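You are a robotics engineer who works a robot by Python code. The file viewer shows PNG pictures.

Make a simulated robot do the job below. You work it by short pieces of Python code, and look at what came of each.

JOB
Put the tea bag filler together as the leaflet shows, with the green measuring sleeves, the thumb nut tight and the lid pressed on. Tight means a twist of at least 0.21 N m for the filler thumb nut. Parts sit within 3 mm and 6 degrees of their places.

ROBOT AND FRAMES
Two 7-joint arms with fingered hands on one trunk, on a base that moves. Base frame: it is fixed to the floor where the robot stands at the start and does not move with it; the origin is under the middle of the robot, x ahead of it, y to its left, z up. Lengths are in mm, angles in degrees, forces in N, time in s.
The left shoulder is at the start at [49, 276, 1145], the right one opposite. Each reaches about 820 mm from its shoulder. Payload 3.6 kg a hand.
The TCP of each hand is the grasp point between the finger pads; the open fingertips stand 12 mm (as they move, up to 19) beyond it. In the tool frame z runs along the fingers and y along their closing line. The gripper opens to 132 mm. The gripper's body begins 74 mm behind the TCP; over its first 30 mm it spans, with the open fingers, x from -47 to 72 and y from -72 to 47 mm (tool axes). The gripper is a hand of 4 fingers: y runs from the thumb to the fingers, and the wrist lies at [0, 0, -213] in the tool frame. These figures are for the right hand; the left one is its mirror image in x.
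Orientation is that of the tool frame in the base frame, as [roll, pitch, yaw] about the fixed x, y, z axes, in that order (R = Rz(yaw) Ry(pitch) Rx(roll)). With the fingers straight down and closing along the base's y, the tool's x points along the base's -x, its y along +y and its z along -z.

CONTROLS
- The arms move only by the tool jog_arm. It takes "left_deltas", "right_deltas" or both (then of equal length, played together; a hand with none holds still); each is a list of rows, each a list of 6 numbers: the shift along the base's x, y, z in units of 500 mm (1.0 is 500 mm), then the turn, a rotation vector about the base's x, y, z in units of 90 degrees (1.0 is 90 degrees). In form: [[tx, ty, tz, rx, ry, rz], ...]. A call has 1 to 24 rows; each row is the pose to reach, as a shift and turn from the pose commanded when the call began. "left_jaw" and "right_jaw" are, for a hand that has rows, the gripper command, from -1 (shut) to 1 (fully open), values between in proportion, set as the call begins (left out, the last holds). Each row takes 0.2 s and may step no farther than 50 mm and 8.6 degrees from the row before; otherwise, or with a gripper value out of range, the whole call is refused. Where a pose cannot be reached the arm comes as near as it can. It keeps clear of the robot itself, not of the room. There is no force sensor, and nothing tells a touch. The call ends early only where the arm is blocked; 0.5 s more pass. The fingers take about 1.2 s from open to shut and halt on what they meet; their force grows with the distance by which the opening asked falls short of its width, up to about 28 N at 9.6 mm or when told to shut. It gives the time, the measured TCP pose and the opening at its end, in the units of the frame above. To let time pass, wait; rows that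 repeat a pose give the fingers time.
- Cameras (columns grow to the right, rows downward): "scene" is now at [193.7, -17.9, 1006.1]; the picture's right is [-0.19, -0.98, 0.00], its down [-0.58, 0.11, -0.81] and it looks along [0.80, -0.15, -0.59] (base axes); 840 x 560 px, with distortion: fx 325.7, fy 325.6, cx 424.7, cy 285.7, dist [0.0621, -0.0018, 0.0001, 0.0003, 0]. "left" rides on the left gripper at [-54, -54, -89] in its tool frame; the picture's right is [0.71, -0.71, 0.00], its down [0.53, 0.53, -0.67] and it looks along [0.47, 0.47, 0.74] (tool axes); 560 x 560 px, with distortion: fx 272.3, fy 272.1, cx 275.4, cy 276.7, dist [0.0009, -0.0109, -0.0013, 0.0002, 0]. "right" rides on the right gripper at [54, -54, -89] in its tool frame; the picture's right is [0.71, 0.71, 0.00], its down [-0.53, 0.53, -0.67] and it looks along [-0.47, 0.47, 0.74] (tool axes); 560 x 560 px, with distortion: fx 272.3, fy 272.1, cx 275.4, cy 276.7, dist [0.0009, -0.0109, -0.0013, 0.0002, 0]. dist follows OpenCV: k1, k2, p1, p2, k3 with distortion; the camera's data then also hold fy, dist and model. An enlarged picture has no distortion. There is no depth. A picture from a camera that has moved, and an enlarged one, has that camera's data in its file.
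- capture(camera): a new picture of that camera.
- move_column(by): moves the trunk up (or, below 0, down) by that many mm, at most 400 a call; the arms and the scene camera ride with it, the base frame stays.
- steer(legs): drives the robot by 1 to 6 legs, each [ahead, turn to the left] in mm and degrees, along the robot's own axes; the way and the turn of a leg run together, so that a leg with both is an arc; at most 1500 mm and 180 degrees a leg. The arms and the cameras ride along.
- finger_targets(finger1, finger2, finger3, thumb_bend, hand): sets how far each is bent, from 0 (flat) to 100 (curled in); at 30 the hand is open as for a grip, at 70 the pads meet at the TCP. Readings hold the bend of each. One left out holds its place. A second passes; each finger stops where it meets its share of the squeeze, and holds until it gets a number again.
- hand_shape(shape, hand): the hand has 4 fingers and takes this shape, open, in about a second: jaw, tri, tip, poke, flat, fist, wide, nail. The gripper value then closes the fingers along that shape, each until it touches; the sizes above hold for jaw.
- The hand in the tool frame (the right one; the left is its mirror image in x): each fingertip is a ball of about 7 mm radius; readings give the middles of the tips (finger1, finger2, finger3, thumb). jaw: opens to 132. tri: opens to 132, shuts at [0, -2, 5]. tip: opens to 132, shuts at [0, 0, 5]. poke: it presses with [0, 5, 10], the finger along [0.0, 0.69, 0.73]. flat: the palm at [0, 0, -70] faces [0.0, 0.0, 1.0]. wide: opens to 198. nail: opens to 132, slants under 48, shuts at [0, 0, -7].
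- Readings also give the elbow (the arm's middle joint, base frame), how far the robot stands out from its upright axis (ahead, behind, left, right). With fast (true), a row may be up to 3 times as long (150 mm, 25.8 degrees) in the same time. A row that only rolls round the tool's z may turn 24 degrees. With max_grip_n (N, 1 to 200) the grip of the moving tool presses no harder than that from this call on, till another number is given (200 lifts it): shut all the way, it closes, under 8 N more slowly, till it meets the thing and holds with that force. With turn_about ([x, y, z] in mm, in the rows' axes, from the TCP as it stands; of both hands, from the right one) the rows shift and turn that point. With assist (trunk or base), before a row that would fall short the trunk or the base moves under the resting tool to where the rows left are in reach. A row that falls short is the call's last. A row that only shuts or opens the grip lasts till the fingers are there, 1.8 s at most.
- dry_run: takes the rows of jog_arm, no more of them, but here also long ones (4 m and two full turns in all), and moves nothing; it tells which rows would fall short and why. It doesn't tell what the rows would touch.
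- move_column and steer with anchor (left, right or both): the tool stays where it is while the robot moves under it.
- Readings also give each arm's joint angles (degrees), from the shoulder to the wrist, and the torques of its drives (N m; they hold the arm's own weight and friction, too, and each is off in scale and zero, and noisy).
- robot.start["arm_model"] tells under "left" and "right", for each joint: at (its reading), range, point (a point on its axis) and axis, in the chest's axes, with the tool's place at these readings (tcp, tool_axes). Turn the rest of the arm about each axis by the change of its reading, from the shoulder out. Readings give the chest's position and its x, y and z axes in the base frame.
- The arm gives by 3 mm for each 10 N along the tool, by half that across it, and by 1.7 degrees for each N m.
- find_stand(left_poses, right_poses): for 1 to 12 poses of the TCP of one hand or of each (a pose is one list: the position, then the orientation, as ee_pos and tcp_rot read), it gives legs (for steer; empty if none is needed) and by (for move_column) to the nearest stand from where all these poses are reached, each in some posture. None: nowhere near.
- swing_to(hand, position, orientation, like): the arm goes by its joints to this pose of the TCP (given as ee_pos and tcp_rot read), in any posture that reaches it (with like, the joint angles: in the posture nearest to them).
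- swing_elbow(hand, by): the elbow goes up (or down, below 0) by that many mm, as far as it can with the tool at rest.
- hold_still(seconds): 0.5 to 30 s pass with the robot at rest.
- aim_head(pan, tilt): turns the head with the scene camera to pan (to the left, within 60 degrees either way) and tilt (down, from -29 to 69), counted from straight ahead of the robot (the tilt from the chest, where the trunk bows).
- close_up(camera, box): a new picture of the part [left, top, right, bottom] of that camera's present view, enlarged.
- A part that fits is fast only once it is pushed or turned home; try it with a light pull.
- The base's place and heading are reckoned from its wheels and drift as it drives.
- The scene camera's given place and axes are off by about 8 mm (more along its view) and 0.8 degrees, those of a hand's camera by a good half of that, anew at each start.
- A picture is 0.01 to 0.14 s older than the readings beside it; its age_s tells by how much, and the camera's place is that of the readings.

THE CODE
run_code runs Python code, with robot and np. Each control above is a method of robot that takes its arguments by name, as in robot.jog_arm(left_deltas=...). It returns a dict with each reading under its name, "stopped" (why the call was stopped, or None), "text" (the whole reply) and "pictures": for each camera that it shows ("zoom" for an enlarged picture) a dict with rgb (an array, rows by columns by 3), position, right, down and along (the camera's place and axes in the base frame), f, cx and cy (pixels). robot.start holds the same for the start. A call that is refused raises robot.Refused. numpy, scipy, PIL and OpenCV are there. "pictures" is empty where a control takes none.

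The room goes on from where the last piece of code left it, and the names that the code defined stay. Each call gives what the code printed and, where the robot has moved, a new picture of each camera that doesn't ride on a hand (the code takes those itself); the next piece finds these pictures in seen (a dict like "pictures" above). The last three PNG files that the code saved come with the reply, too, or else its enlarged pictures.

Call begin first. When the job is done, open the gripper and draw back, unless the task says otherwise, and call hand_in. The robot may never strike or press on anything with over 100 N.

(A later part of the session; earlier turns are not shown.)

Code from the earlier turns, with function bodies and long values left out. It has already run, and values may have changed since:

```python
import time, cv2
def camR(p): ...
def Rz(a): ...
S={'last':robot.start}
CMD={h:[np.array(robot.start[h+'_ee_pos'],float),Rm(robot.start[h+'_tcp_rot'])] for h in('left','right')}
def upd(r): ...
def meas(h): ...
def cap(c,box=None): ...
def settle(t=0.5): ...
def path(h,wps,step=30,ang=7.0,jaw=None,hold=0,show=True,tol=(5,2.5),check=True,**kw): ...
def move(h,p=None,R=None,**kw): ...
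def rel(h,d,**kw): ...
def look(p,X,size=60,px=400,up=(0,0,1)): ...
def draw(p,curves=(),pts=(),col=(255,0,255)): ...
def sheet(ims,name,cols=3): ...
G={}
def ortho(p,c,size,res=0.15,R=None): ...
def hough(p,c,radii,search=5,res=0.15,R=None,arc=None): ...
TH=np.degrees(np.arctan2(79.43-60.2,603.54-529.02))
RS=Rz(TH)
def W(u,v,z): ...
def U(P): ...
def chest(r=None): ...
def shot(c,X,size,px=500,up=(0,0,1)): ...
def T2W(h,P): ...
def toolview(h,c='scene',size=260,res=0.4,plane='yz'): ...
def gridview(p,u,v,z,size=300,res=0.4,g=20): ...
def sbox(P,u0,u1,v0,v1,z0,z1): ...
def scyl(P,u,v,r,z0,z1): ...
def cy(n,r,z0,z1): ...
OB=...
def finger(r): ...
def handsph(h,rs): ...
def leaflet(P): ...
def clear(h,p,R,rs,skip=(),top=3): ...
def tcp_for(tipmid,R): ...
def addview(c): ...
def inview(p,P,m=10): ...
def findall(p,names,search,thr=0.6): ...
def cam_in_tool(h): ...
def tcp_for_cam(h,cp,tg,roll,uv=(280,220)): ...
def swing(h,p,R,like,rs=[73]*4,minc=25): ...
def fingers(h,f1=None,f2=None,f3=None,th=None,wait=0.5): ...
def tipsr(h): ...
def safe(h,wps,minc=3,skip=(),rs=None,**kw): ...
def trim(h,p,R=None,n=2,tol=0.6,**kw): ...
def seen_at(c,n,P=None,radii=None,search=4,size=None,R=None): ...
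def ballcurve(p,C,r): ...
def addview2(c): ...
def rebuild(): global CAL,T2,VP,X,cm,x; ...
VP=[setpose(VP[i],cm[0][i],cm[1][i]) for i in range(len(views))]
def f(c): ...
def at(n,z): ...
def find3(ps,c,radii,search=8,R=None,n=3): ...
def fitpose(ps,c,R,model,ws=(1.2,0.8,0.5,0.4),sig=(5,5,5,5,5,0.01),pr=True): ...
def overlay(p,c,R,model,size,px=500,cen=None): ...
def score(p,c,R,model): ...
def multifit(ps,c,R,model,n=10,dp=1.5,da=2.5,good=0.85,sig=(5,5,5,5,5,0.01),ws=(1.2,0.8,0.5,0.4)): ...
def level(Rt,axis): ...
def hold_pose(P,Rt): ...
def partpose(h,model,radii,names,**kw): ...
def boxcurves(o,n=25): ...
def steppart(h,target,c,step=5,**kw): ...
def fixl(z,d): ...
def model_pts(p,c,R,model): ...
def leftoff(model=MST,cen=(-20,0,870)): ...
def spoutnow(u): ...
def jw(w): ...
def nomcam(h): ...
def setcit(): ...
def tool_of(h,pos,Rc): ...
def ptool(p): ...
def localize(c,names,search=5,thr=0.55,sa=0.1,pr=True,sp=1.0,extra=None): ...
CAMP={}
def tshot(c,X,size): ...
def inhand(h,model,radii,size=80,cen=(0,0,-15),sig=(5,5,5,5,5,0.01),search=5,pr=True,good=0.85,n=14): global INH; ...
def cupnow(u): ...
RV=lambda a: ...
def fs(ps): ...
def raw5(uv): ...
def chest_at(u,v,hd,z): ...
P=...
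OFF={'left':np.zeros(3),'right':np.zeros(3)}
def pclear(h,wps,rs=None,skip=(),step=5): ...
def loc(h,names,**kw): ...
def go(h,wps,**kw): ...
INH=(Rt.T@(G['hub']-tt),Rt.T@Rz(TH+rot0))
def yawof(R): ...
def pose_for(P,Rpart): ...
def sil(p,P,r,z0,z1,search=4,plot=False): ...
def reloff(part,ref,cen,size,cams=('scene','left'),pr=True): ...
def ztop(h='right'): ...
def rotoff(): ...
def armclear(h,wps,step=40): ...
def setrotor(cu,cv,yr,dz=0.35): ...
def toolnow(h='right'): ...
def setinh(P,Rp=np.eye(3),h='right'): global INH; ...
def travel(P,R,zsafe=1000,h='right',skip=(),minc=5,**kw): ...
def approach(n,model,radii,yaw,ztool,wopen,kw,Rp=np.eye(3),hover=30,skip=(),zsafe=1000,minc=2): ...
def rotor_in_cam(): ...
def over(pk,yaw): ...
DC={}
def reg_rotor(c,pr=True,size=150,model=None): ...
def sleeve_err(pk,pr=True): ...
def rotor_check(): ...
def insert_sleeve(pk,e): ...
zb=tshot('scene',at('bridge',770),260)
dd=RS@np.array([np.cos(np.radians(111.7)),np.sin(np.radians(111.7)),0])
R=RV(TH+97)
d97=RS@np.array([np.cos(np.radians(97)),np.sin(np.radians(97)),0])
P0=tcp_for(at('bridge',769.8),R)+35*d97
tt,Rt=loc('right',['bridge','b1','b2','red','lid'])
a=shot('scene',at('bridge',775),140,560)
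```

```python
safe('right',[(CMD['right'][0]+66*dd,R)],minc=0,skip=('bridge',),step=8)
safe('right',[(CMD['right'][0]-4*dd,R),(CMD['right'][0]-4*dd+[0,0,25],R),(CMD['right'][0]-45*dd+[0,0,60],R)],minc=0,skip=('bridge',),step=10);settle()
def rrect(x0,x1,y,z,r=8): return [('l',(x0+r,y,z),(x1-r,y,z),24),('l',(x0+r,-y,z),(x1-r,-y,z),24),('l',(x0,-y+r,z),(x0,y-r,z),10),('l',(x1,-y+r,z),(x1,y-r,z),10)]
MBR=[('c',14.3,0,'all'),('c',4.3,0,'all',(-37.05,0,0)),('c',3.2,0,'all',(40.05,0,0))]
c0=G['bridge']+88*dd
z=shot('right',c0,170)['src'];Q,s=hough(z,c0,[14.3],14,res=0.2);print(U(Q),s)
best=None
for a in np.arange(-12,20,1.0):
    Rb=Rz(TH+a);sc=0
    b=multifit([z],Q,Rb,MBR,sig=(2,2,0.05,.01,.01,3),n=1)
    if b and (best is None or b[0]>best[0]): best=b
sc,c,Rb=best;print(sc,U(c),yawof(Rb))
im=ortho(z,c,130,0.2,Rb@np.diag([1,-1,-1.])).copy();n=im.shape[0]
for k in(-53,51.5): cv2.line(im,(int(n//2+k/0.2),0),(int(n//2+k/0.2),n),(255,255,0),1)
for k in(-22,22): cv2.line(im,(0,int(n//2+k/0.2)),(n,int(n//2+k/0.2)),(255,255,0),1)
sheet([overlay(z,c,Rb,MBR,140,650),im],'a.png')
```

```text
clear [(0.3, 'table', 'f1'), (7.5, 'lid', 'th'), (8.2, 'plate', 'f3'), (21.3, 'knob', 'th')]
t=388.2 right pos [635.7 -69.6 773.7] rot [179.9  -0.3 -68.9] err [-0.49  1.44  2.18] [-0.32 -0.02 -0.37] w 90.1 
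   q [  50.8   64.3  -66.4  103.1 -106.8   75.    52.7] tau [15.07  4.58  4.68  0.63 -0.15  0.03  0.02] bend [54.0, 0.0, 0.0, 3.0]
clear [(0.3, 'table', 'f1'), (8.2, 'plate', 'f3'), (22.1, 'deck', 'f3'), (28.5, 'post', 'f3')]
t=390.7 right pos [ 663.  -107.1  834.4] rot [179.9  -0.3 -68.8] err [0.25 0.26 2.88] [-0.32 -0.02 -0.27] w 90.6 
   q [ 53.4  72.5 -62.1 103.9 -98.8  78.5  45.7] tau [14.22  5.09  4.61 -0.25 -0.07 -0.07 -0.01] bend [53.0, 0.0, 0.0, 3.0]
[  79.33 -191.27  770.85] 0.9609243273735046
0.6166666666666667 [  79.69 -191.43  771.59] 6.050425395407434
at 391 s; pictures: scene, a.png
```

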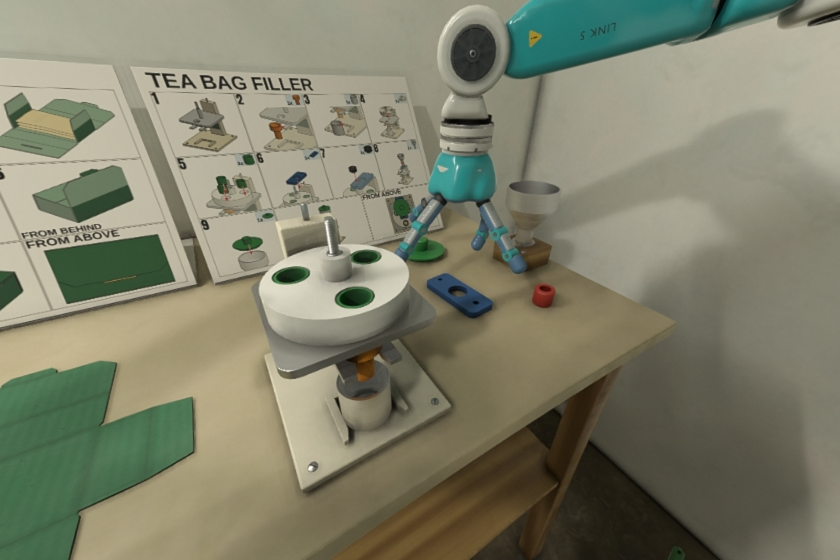

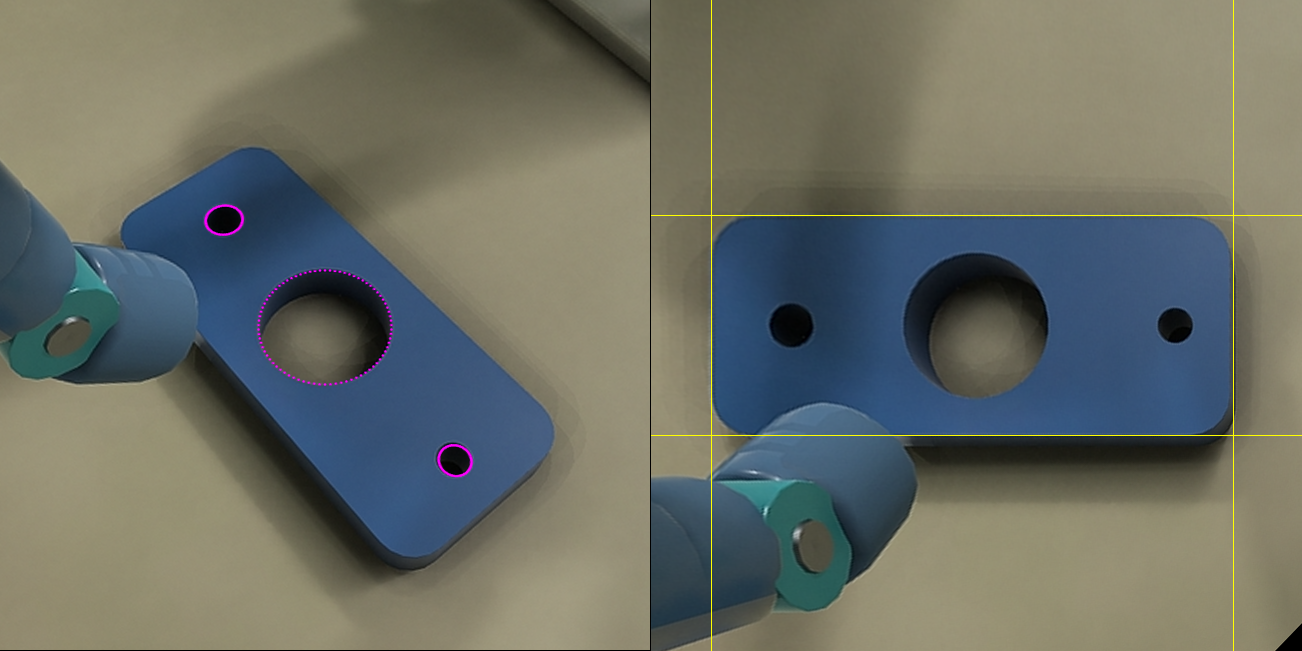

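```python
yb=5.8;Rb=Rz(TH+yb);G['bridge']=W(79.5,-191.3,770.9);G['b1']=G['bridge']+Rb@[-37.05,0,0];G['b2']=G['bridge']+Rb@[40.05,0,0]
OB['bridge']=('b',26,132,-217,-165,761,771)
MBR=[('c',14.3,0,'all'),('c',4.3,0,'all',(-37.05,0,0)),('c',3.2,0,'all',(40.05,0,0))]+rrect(-52.8,51.2,22,0)
kb=dict(size=130,cen=(0,0,-3),sig=(5,5,5,3,3,3),good=0.7)
rel('right',[0,0,90],show=False)
upd(robot.hand_shape(shape='jaw',hand='right'))
R=RV(TH+180+yb);armclear('right',[(W(80,-190,930),R),(W(80,-190,773),R),(W(80,-190,990),R),(W(37,0,990),R),(W(37,0,930),R)])
move('right',jaw=jw(124),show=False)
OFF['right']=np.array([0,0,-2.0])
P=G['bridge']+Rb@[-0.8,0,0]+[0,0,2.5]
safe('right',[(P+[0,0,150]+OFF['right'],R),(P+[0,0,25]+OFF['right'],R)],minc=5,step=25);settle()
setinh(G['bridge'],Rb);a=inhand('right',MBR,[14.3],**kb);print(yawof(toolnow()[1]@INH[1]),S['last']['right_fingertips'])
sheet([a,cap('right')],'a.png')
```

```text
t=392.2 right pos [ 664.3 -106.2  926.2] rot [179.9  -0.3 -68.9] err [1.55 1.16 4.68] [-0.32 -0.02 -0.37] w 90.6 
   q [ 60.7  77.5 -56.9 107.  -90.2  87.9  45.7] tau [14.53  4.66  4.64 -1.13 -0.13 -0.03  0.02] bend [53.0, 0.0, 0.0, 3.0]
t: 392.2
left_ee_pos: [489.3, 234.0, 957.9]
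left_tcp_rot: [151.7, -51.3, -34.3]
left_width: 131.8
left_shape: jaw
left_bend: [30.0, 30.0, 30.0, 30.0]
left_fingertips: [[-73.0, 0.4, 5.2], [-0.3, 73.0, 4.7], [73.5, -0.2, 5.2], [-0.3, -73.2, 5.1]]
left_joint angles: [68.4, 50.1, -69.2, 107.9, -68.0, 36.7, 70.4]
left_joint torques: [13.08, 4.84, 5.79, 1.81, 0.38, -0.41, -0.08]
left_elbow: [202.5, 589.
Traceback (most recent call last):
  File "code97", line 6, in <module>
    rel('right',[0,0,90],show=False)
    ~~~^^^^^^^^^^^^^^^^^^^^^^^^^^^^^
  File "code12", line 34, in rel
    def rel(h,d,**kw): return move(h,CMD[h][0]+np.array(d,float),**kw)
                              ~~~~^^^^^^^^^^^^^^^^^^^^^^^^^^^^^^^^^^^^
  File "code12", line 33, in move
    return path(h,[(CMD[h][0] if p is None else p,CMD[h][1] if R is None else R)],**kw)
  File "code12", line 29, in path
    raise Bad('move fell short')
Bad: move fell short
at 392 s; pictures: scene
```

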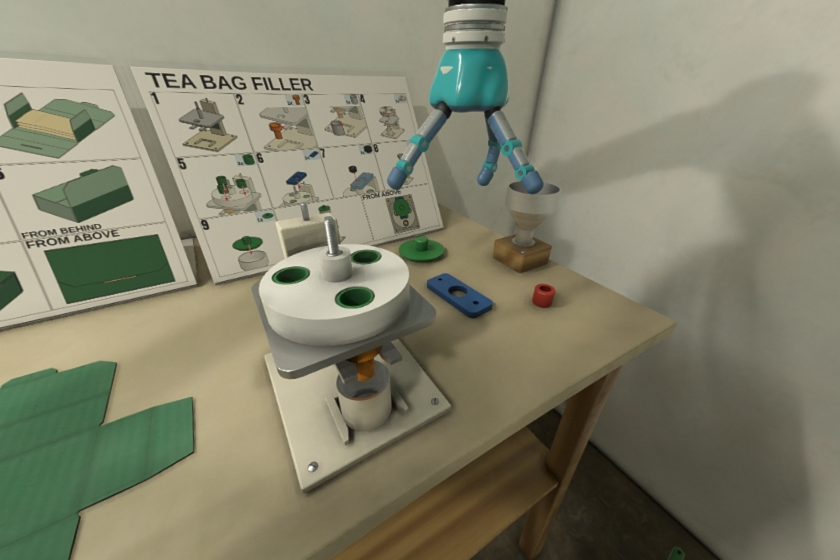

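```python
CMD['right'][0]=CMD['right'][0]+[0.8,0.2,2.4]
upd(robot.hand_shape(shape='jaw',hand='right'))
R=RV(TH+180+yb);armclear('right',[(W(80,-190,930),R),(W(80,-190,773),R),(W(80,-190,990),R),(W(37,0,990),R),(W(37,0,930),R)])
move('right',jaw=jw(124),show=False)
OFF['right']=np.zeros(3)
P=G['bridge']+Rb@[-0.8,0,0]+[0,0,2.5]
safe('right',[(P+[0,0,150],R),(P+[0,0,25],R)],minc=5,step=25);settle()
setinh(G['bridge'],Rb);a=inhand('right',MBR,[14.3],**kb);print(yawof(toolnow()[1]@INH[1]),S['last']['right_fingertips'])
sheet([a,cap('right')],'a.png')
```

```text
arm [(96, 'hopper'), (111, 'deck'), (113, 'rotor')] q end [ 73.  51. -64. 112. -94.  94. -12.] elbow [ -21. -283. 1125.]
clear [(16.6, 'bridge', 'f3'), (24.7, 'table', 'f3'), (48.5, 'lid', 'f1'), (53.3, 'plate', 'th')]
t=398.0 right pos [ 650.9 -107.4  795.4] rot [-179.9    0.    20.4] err [-0.95 -0.58 -1.9 ] [0.09 0.03 0.13] w 123.7 
   q [  50.    71.   -64.1  104.1 -102.8   74.5  -41.9] tau [13.45  5.04  4.3   0.11 -0.17 -0.18  0.08] bend [33.0, 33.0, 33.0, 33.0]
  U [  80.52 -191.79  770.47] tilt(u,v) [0.19 0.06] in hand [ 2.62 -0.29 25.52] moved [0.96 0.59 0.43] turned 0.2 score 0.68
5.994451743193121 [[68.4, -0.3, 5.3], [-0.3, 69.1, 4.9], [-67.7, 0.6, 6.2], [0.6, -69.3, 5.3]]
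at 399 s; pictures: scene, a.png
```

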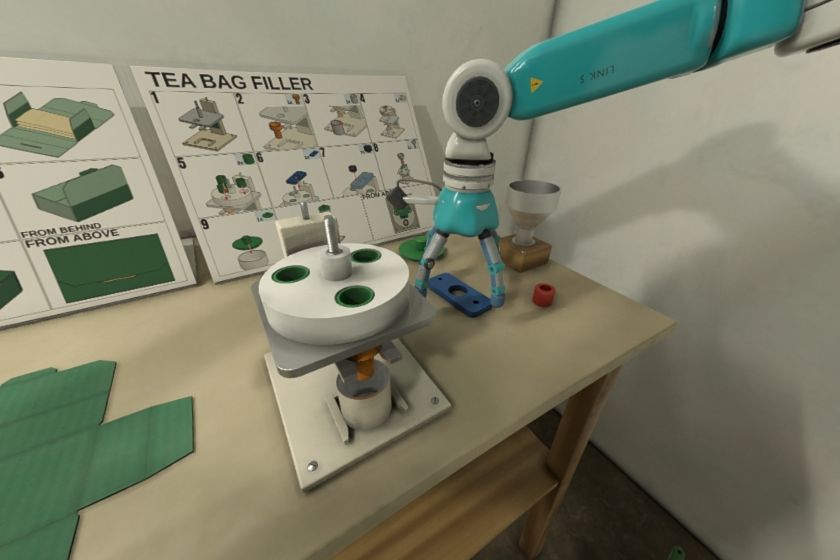

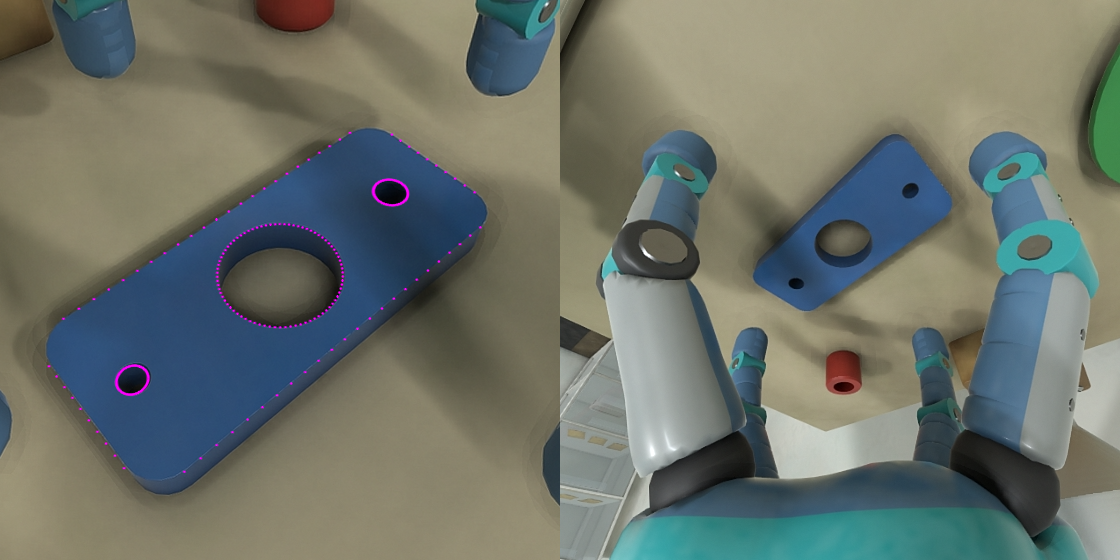

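```python
for hv in(6,0):
    Rt=toolnow()[1];d=Rt@(INH[0]-[0.8,0,2.2+hv]);rel('right',d,step=6,show=False);settle()
    setinh(G['bridge'],Rb);a=inhand('right',MBR,[14.3],**kb)
assert abs(INH[0][2]-2.2)<1.3 and np.abs(INH[0][:2]-[0.8,0]).max()<2
move('right',jaw=-1,max_grip_n=16,hold=6);settle(1);print(S['last']['right_fingertips'],S['last']['right_width'])
b=inhand('right',MBR,[14.3],**kb)
rel('right',[0,0,10],step=5,show=False);settle(1)
c=inhand('right',MBR,[14.3],**kb);print(yawof(toolnow()[1]@INH[1]))
sheet([b,c,shot('scene',G['bridge'],150,560)],'a.png')
```

```text
U [  80.05 -192.85  771.52] tilt(u,v) [0.13 0.03] in hand [0.69 0.23 9.52] moved [ 0.39  1.6  -0.62] turned 0.13 score 0.69
  U [  80.13 -190.92  771.7 ] tilt(u,v) [0.05 0.04] in hand [0.81 0.13 1.8 ] moved [ 0.67 -0.31 -0.8 ] turned 0.07 score 0.7
t=406.6 right pos [ 653.1 -105.5  773.5] rot [-179.9    0.    20.4] err [-0.36  0.66  0.84] [0.09 0.03 0.13] w 70.5 
   q [  48.6   68.7  -65.1  101.4 -104.6   72.6  -42.6] tau [14.17  5.76  4.49  0.07 -0.22 -0.17  0.03] bend [42.0, 65.0, 38.0, 51.0]
[[52.8, 0.3, 6.3], [0.0, 17.8, 2.8], [-59.5, 0.7, 6.1], [0.3, -35.4, 3.6]] 69.7
  U [  75.61 -182.56  772.7 ] tilt(u,v) [-0.08  2.13] in hand [-2.02 -8.35  1.73] moved [-2.83 -8.48 -0.07] turned 2.29 score 0.67
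  U [  76.51 -182.58  781.19] tilt(u,v) [-0.49  3.36] in hand [-2.08 -8.41  1.99] moved [-0.05 -0.06  0.26] turned 1.06 score 0.69
4.832828568678988
at 410 s; pictures: scene, a.png
```

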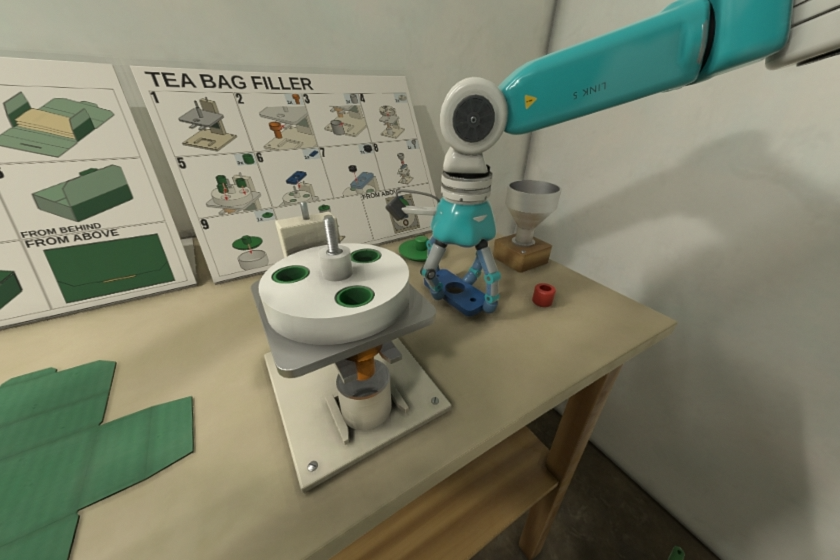

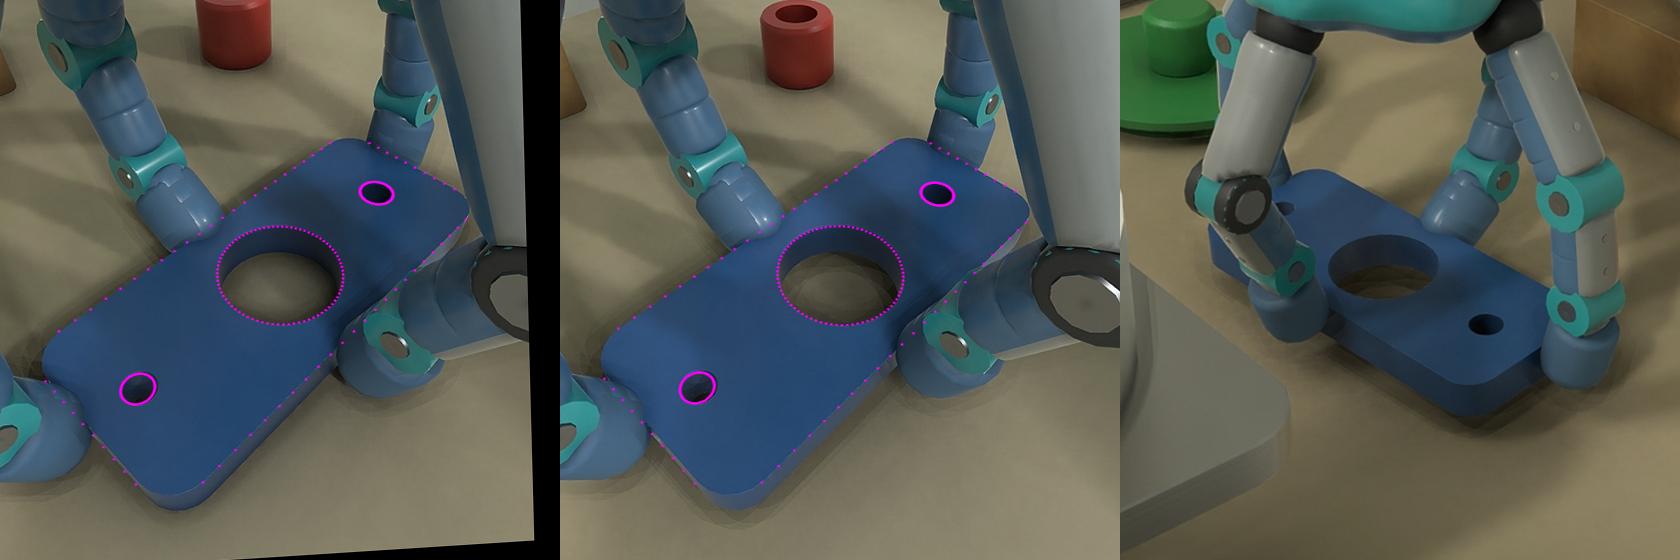

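```python
rel('right',[0,0,-10],step=5,show=False);settle()
move('right',jaw=jw(128),hold=5,show=False,max_grip_n=28);settle(1)
INH=(INH[0],toolnow()[1].T@Rz(TH+5))
a=inhand('right',MBR,[14.3],**kb);tp,Rt=toolnow();G['bridge']=tp+Rt@INH[0];G['bridge'][2]=W(0,0,770.9)[2];yb=yawof(Rt@INH[1]);Rb=Rz(TH+yb);print(yb,U(G['bridge']))
R=RV(TH+180+yb)
d=Rt@(INH[0]-[0.8,0,5]);move('right',CMD['right'][0]+d,R,step=5,show=False);settle()
fingers('right',35,52,35,52,wait=1.5)
setinh(G['bridge'],Rb);a=inhand('right',MBR,[14.3],**kb)
rel('right',toolnow()[1]@(INH[0]-[0.8,0,1.8]),step=3,show=False);settle()
setinh(G['bridge'],Rb);a=inhand('right',MBR,[14.3],**kb)
sheet([a,shot('scene',G['bridge'],150,560)],'a.png')
```

```text
U [  77.28 -184.07  771.38] tilt(u,v) [0.2  0.17] in hand [-2.33 -8.01  2.46] moved [-0.25  0.4   0.47] turned 0.26 score 0.7
5.0015034014412585 [  77.28 -184.07  770.9 ]
tips [[64.2, 0.0, 5.1], [-0.1, 36.3, 5.1], [-64.3, 0.0, 5.3], [-0.1, -37.8, 5.2]] bend [35.0, 52.0, 35.0, 52.0]
  U [  77.22 -183.35  770.7 ] tilt(u,v) [0.06 0.  ] in hand [1.32 0.47 4.94] moved [ 0.01 -0.71  0.2 ] turned 0.06 score 0.7
  U [  77.25 -183.96  770.62] tilt(u,v) [0.12 0.04] in hand [ 1.09 -0.22  2.48] moved [-0.01 -0.11  0.28] turned 0.13 score 0.7
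at 420 s; pictures: scene, a.png
```

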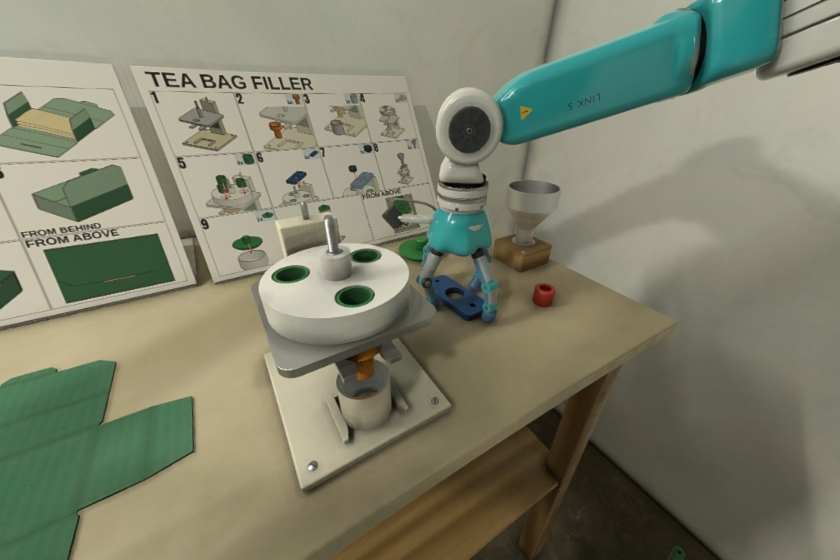

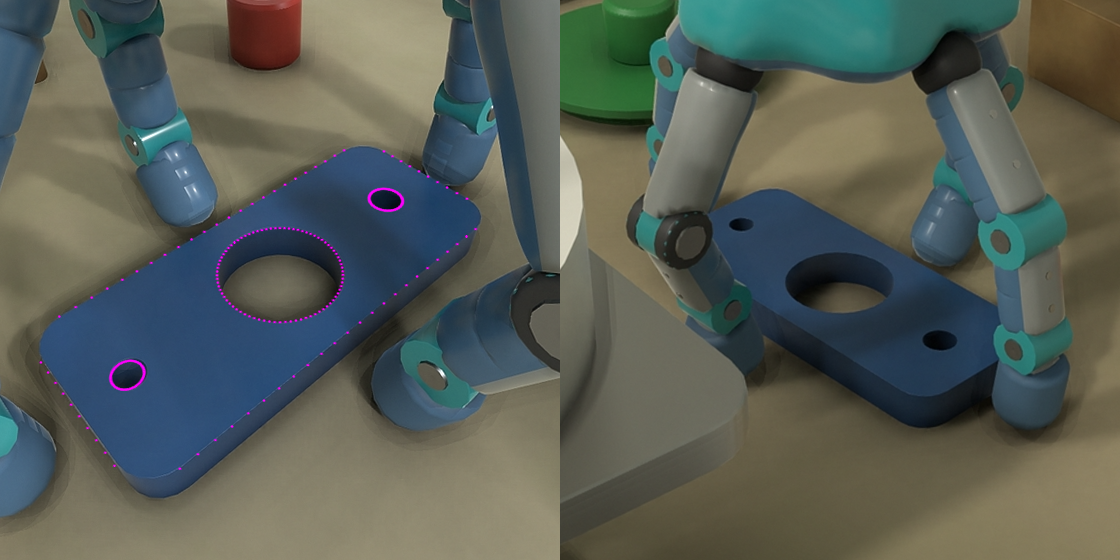

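```python
rel('right',[0,0,-0.8],show=False);settle()
fingers('right',37.5,55.5,37.5,55.5,wait=0.5)
fingers('right',43,61,43,60,wait=1.5)
b=inhand('right',MBR,[14.3],**kb)
rel('right',[0,0,10],step=5,show=False);settle(1)
c=inhand('right',MBR,[14.3],**kb);print(yawof(toolnow()[1]@INH[1]))
settle(2);c=inhand('right',MBR,[14.3],**kb);print(S['last']['right_fingertips'])
sheet([b,c,shot('scene',G['bridge'],150,560)],'a.png')
```

```text
tips [[62.0, -0.2, 5.3], [0.4, 36.0, 8.1], [-60.9, -0.1, 5.3], [0.3, -31.8, 5.5]] bend [37.0, 52.0, 37.0, 55.0]
tips [[56.3, 0.7, 5.3], [-0.7, 30.3, 7.5], [-55.9, -0.4, 4.8], [0.1, -23.4, 6.2]] bend [40.0, 55.0, 40.0, 60.0]
  U [  78.31 -188.08  772.91] tilt(u,v) [-0.12 -0.01] in hand [1.36 3.68 3.52] moved [0.26 3.9  1.04] turned 0.5 score 0.69
  U [  77.93 -186.51  780.02] tilt(u,v) [ 0.32 -2.54] in hand [1.36 2.74 3.58] moved [ 0.   -0.94  0.06] turned 2.14 score 0.71
4.493490951058618
  U [  77.88 -186.59  779.93] tilt(u,v) [ 0.38 -2.5 ] in hand [1.31 2.82 3.67] moved [-0.04  0.08  0.09] turned 0.08 score 0.71
[[56.3, 0.7, 5.3], [0.5, 28.7, 8.0], [-55.9, -0.4, 4.8], [-0.5, -24.9, 5.7]]
at 429 s; pictures: scene, a.png
```

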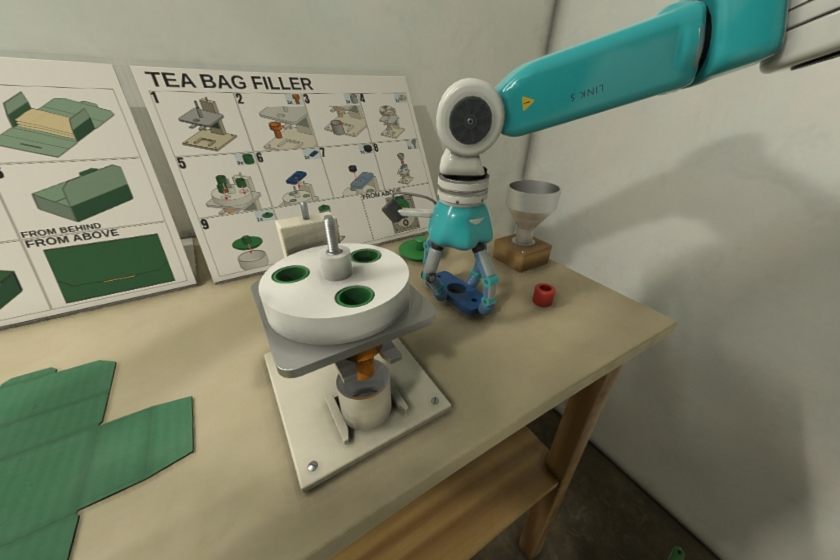

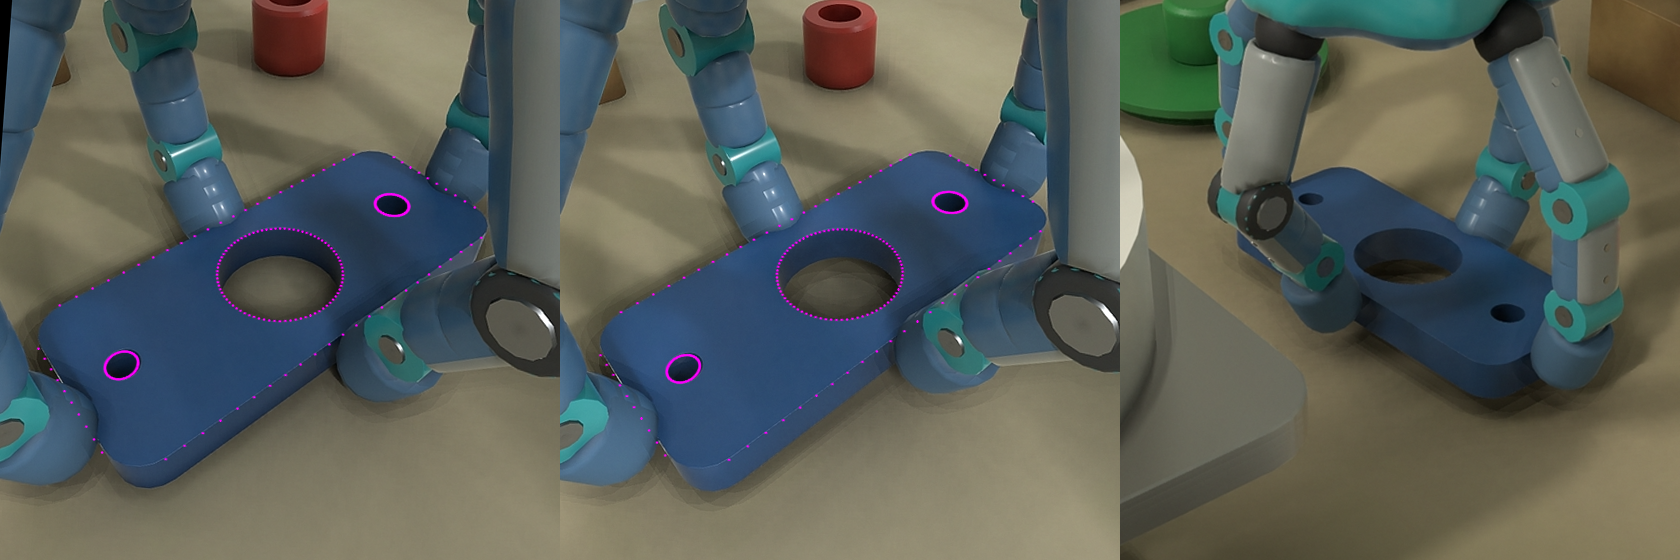

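```python
p0,R0=CMD['right'][0].copy(),CMD['right'][1].copy()
Rl=level(R0,INH[1][:,2])
path('right',[(p0+[0,0,25],Rl),(p0+[-20,0,5],Rl),(p0+[0,0,25],Rl),(p0+[0,20,5],Rl),(p0+[0,0,10],Rl)],step=15,show=False);settle()
c=inhand('right',MBR,[14.3],**kb);print(yawof(toolnow()[1]@INH[1]),S['last']['right_fingertips'])
sheet([c,shot('scene',G['bridge']+[0,0,20],150,560)],'a.png')
```

```text
U [  77.6  -186.78  789.07] tilt(u,v) [ 0.17 -0.15] in hand [1.3  2.84 3.77] moved [-0.01  0.02  0.1 ] turned 0.14 score 0.7
4.283430952442849 [[56.3, 0.7, 5.3], [0.5, 28.7, 8.0], [-55.9, -0.4, 4.8], [-0.5, -24.9, 5.7]]
at 432 s; pictures: scene, a.png
```

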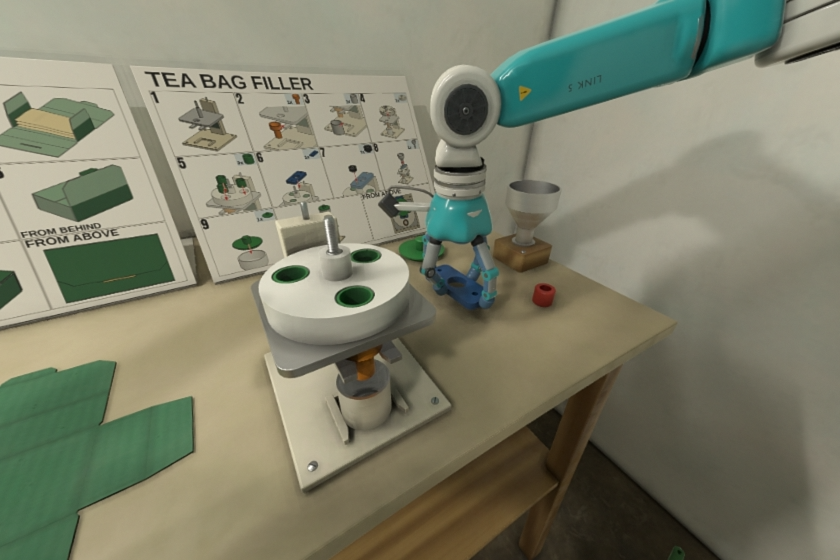

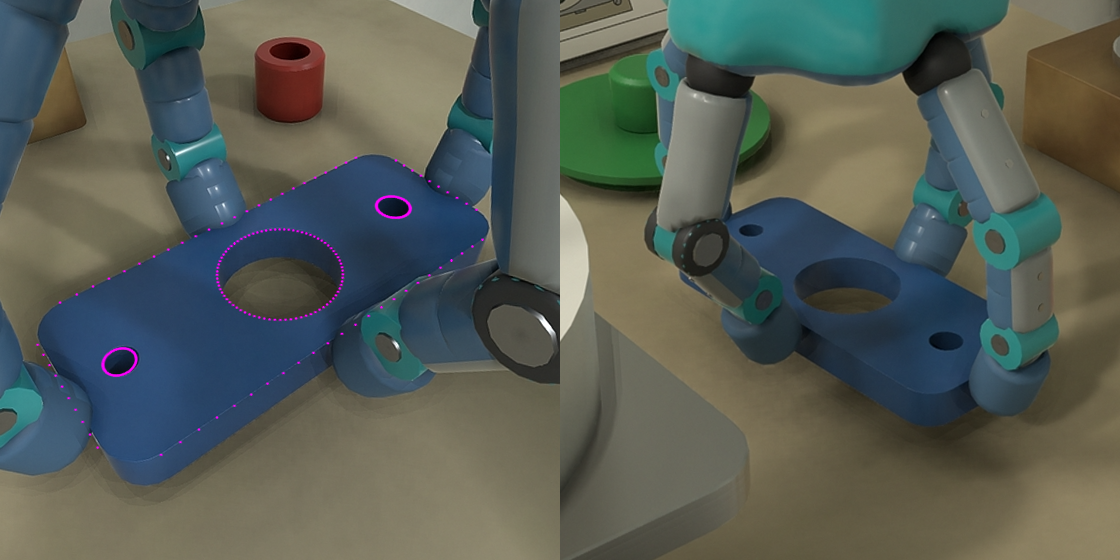

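```python
def handgap(pR,RR,rs=None):
    A,ra,_=handsph('right',rs or tipsr('right'));B,rb,_=handsph('left',tipsr('left'));A=pR+A@RR.T;pl,Rl=meas('left');B=pl+B@Rl.T
    return round(float((np.linalg.norm(A[:,None]-B[None],axis=2)-ra[:,None]-rb[None]).min()),1)
OB.pop('bridge')
pb,Rbb=pose_for(W(37.05,0,946+10+7),RS);print(handgap(pb,Rbb),handgap(pb-[0,0,35],Rbb),clear('right',*pose_for(W(37.05,0,928.5),RS),tipsr('right'),top=4))
assert handgap(pb,Rbb)>15
p0=CMD['right'][0].copy()
safe('right',[(np.r_[p0[:2],pb[2]+8],CMD['right'][1]),(pb+[0,0,8],Rbb),(pb,Rbb)],minc=5,step=15);settle()
c=inhand('right',MBR,[14.3],**kb);print(yawof(toolnow()[1]@INH[1]))
sheet([cap('right'),shot('scene',W(37,0,945),150,560),shot('left',W(37,0,945),150,560)],'a.png')
```

```text
71.9 67.6 [(2.0, 'post', 'f1'), (4.4, 'pin', 'f1'), (5.1, 'hub', 'f3'), (6.3, 'spindle', 'f3')]
clear [(13.2, 'spindle', 'f3'), (21.8, 'pin', 'f1'), (22.7, 'table', 'th'), (35.3, 'post', 'f1')]
t=438.2 right pos [561.7  71.6 966.4] rot [177.3  -0.2  15.2] err [0.07 0.97 0.88] [-0.07  0.07 -0.09] w 45.3 
   q [ 79.2  50.5 -61.7 111.1 -88.9  99.4  -4.5] tau [18.02  2.98  4.95 -0.68 -0.16 -0.07  0.07] bend [40.0, 56.0, 40.0, 59.0]
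  U [ 36.22   1.48 963.12] tilt(u,v) [ 0.28 -0.38] in hand [1.32 3.   4.04] moved [0.02 0.16 0.28] turned 0.34 score 0.68
-0.5055797764705066
at 439 s; pictures: scene, a.png
```

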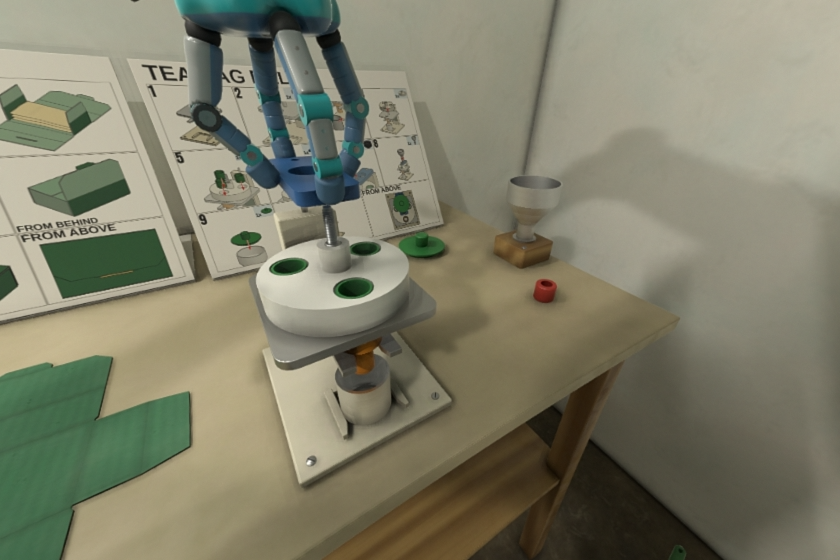

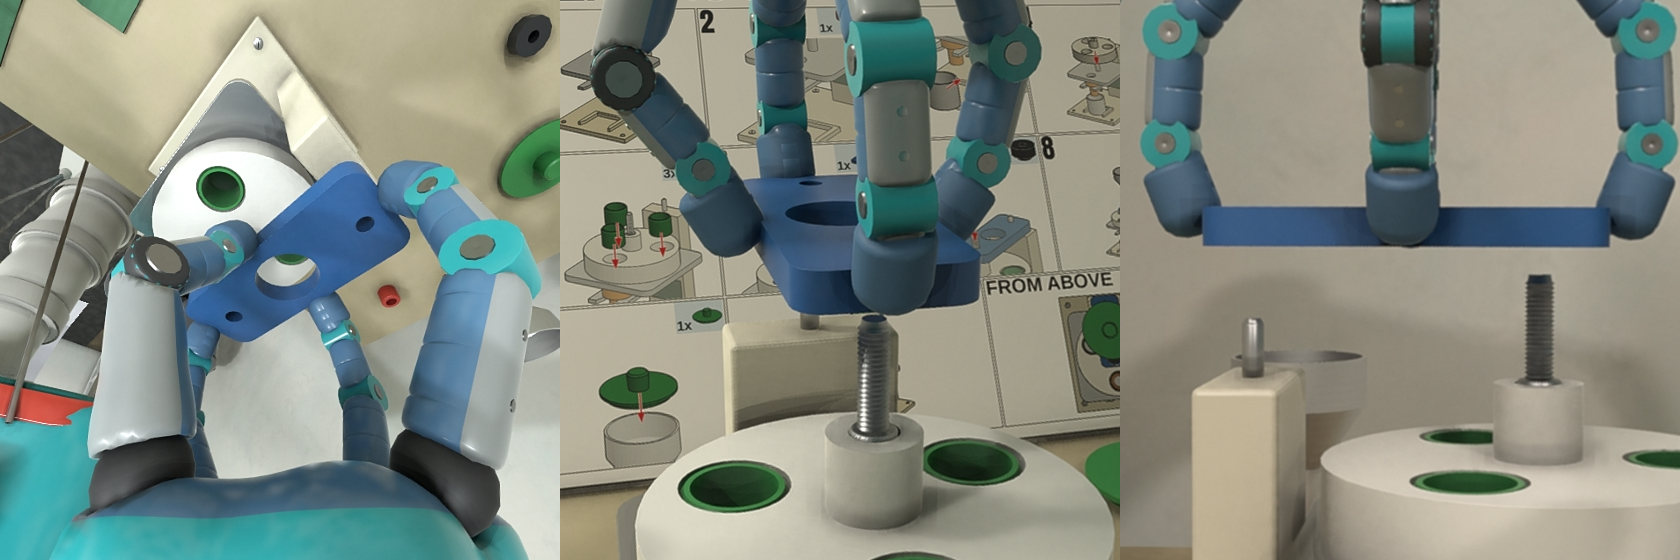

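```python
def stand_model():
    cu,cv,_=U(G['hub']);m=[('c',58.1,897.35,'all',(cu,cv,0)),('s',12,900,914,(cu,cv,0)),('c',12,917.45,'near',(cu,cv,0))]
    for n in('rh1','rh2','rh3'): a=U(G[n]);m.append(('c',14.5,897.35,'all',(a[0],a[1],0)))
    m+=[('s',3,921,931,(77,0,0))]*3+[('s',3.75,922,940)]*2
    return m
def reg_stand(c,pr=True,size=170,cen=(30,0,915),model=None):
    z=shot(c,W(*cen),size)['src'];O=W(0,0,0);Pm=W(0,0,915);best=None
    mod=[(m[0],m[1],m[2]-915,m[3] if m[0]=='c' else m[3]-915)+tuple(m[4:]) for m in (model or stand_model())]
    starts=[Pm]
    if c in DC: starts.insert(0,Pm-DC[c])
    for n in('rh1','rh2','rh3'):
        if inview(z,G[n]):
            Q,s=hough(z,G[n],[11.35,14.5],4)
            if s>0.55: starts.append(Pm+Q-G[n])
    for c0 in starts:
        b=multifit([z],c0,RS,mod,sig=(1.5,1.5,1.5,.1,.1,.1),good=0.9,dp=0.6,da=0,n=3)
        if best is None or b[0]>best[0]: best=b
    sc,cc,R=best;dR=RS@R.T;DC[c]=Pm-cc
    pos=Pm+dR@(z['position']-cc);CAMP[c]=(pos,dR@camR(z))
    if pr: print('   reg',c,round(sc,2),RS.T@(pos-z['position']))
    return sc
vl=lambda x,y:('l',(x,y,-1),(x,y,-9),12)
MBR3={'right':MBR,'scene':MBR[:3]+[('l',(-44,22,0),(43,22,0),24),('l',(-44,22,-10),(43,22,-10),24),('l',(-52.8,-14,-10),(-52.8,14,-10),16),('l',(-52.8,-14,0),(-52.8,14,0),16),('l',(-44,-22,0),(43,-22,0),24)],
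      'left':[('l',(-44,22,0),(43,22,0),24),('l',(-44,22,-10),(43,22,-10),24),vl(-52.75,15),vl(51.15,15)]}
def bridge_err(pr=True):
    im=inhand('right',MBR,[14.3],pr=pr,**kb)
    for c in('right','scene','left'): reg_stand(c,pr)
    tt,Rt=tool_of('right',*CAMP['right']);OFF['right']=CMD['right'][0]-tt
    c0=tt+Rt@INH[0];R0=Rt@INH[1];zs=[tshot(c,c0-[0,0,10],140) for c in('right','scene','left')]
    sc,c,R=multifit(zs[1:],c0,R0,MBR3,sig=(2,2,2,.5,.5,.5),good=0.7,dp=0.5,da=0.2,n=5)
    f=lambda c,R:(U(c+R@[-37.05,0,-10]),U(c+R@[40.05,0,-10])-[77,0,0])
    print('  hand cam: front',*f(c0,R0),'\n  side cams: front',*f(c,R),'tilt',np.degrees((RS.T@R[:,2])[:2]),'yaw',round(yawof(R),2),round(sc,2))
    sm=stand_model()
    return c,R,c0,R0,[draw(q:=look(z,c-[0,0,20],130,600),[c+model_pts(q,c,R,MBR3[z['cam']])[0]@R.T,W(0,0,0)+model_pts(q,W(0,0,0),RS,sm)[0]@RS.T]) for z in zs]
DC.pop('right',None)
c,R,c0,R0,ims=bridge_err();sheet(ims,'a.png')
```

```text
U [ 36.2    1.46 963.09] tilt(u,v) [ 0.28 -0.3 ] in hand [1.3  3.01 4.07] moved [-0.02  0.02  0.03] turned 0.07 score 0.67
   reg right 0.29 [-0.44 -1.7   1.2 ]
   reg scene 0.68 [0.38 0.14 0.12]
   reg left 0.5 [-0.21  0.79  0.43]
  hand cam: front [ -0.83   0.06 954.08] [ -0.73  -0.58 954.05] 
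  side cams: front [ -1.08  -0.03 953.62] [ -0.98  -0.02 953.71] tilt [-0.07 -0.36] yaw 0.01 0.58
at 439 s; pictures: a.png
```

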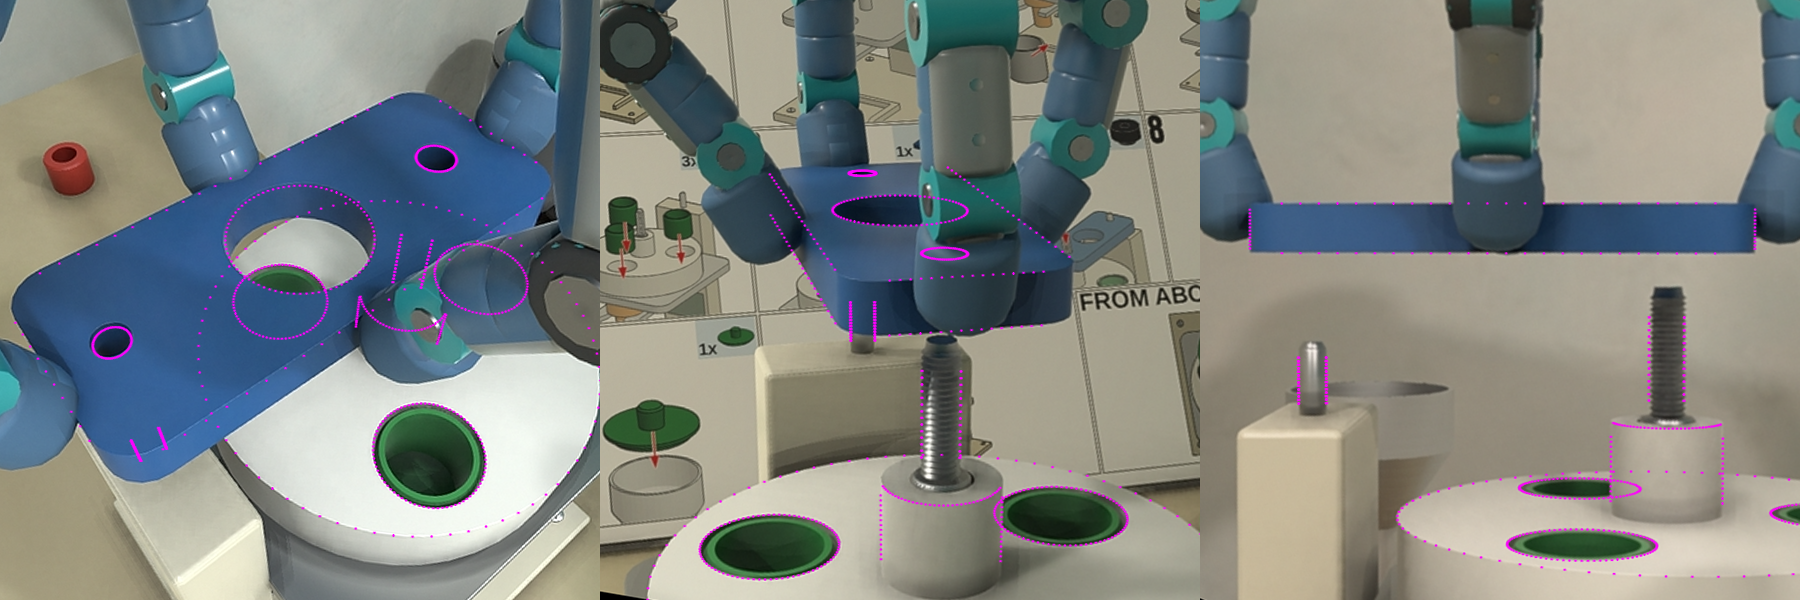

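```python
def bridge_step(c,R,c0,R0,zbot,gain=0.9,dyaw=True):
    cm_=(c*2+c0)/3;yw=(yawof(R)*2+yawof(R0))/3
    e=W(37.0,0,0)-cm_;e[2]=0;dz=zbot-(U(c)[2]-10)
    dR=Rz(-yw*gain) if dyaw else np.eye(3)
    move('right',CMD['right'][0]+gain*e+[0,0,dz],dR@CMD['right'][1],step=2,show=False);settle()
bridge_step(c,R,c0,R0,948.5)
c,R,c0,R0,ims=bridge_err(False);sheet(ims,'a.png')
```

```text
hand cam: front [  0.42   0.54 948.14] [  0.51  -0.15 947.86] 
  side cams: front [  0.15   0.26 947.81] [  0.25   0.43 947.93] tilt [-0.09 -0.29] yaw 0.13 0.6
at 440 s; pictures: scene, a.png
```

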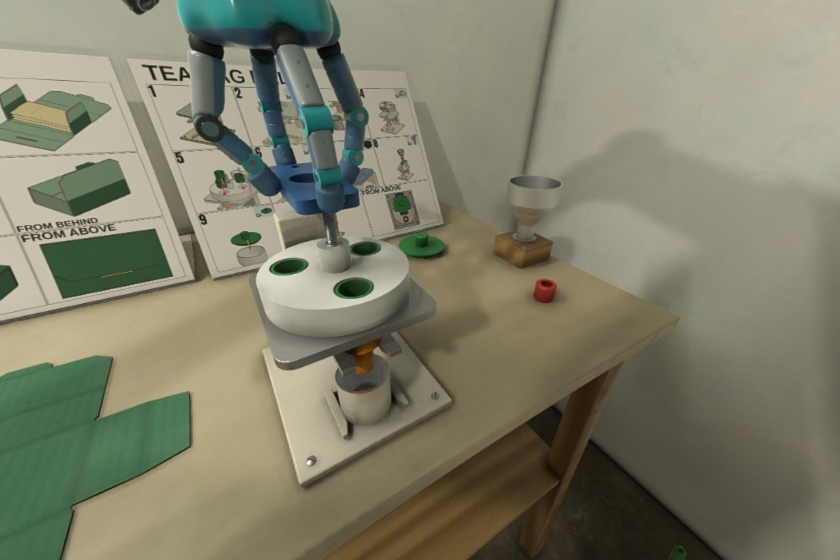

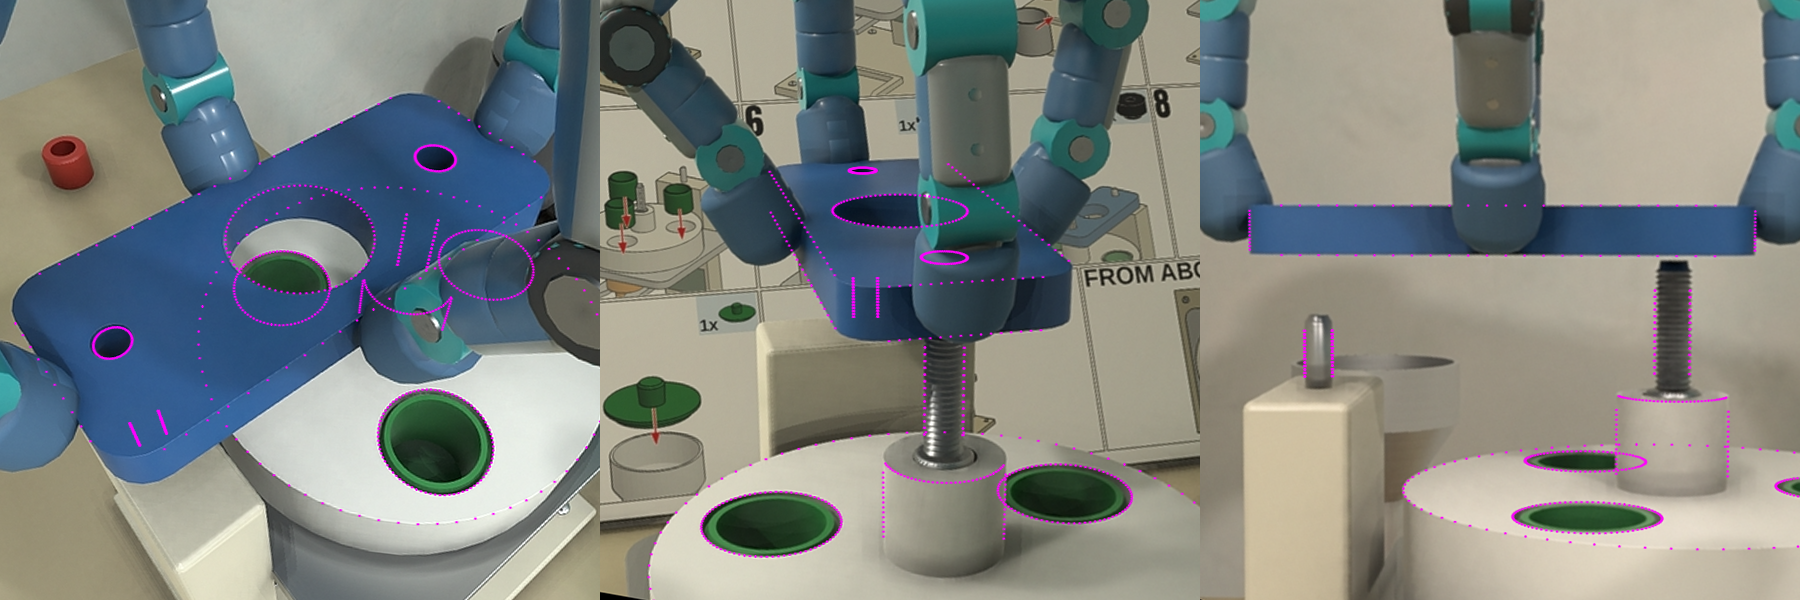

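```python
for zb in(942,936.5,930):
    bridge_step(c,R,c0,R0,zb,gain=0.7,dyaw=False)
    zin=INH[0][2];ax=INH[1][:,2].copy()
    c,R,c0,R0,ims=bridge_err(False);print('in-hand z',INH[0],'turn',np.degrees(np.arccos(min(1,ax@INH[1][:,2]))))
    if abs(U(c)[2]-10-zb)>1.6 or np.degrees(np.arccos(min(1,ax@INH[1][:,2])))>1: print('caught?');break
sheet(ims,'a.png')
```

```text
hand cam: front [ -0.3   -0.02 942.6 ] [ -0.2   -0.63 942.43] 
  side cams: front [ -0.62  -0.22 942.31] [ -0.52  -0.11 942.44] tilt [-0.1 -0.5] yaw 0.08 0.63
in-hand z [1.32 2.97 3.98] turn 0.09172969040580209
  hand cam: front [ -0.72   0.33 936.32] [ -0.62   0.44 936.53] 
  side cams: front [ -0.89   0.03 935.88] [ -0.79   0.66 935.91] tilt [-0.03 -0.15] yaw 0.47 0.61
in-hand z [1.36 2.89 3.91] turn 0.10361440220165885
  hand cam: front [  0.86  -0.02 930.64] [  0.94   1.27 931.89] 
  side cams: front [  0.11  -0.42 930.07] [  0.21   0.12 930.13] tilt [-0.04 -0.2 ] yaw 0.41 0.62
in-hand z [1.45 2.06 3.08] turn 1.075746740437334
caught?
at 445 s; pictures: scene, a.png
```

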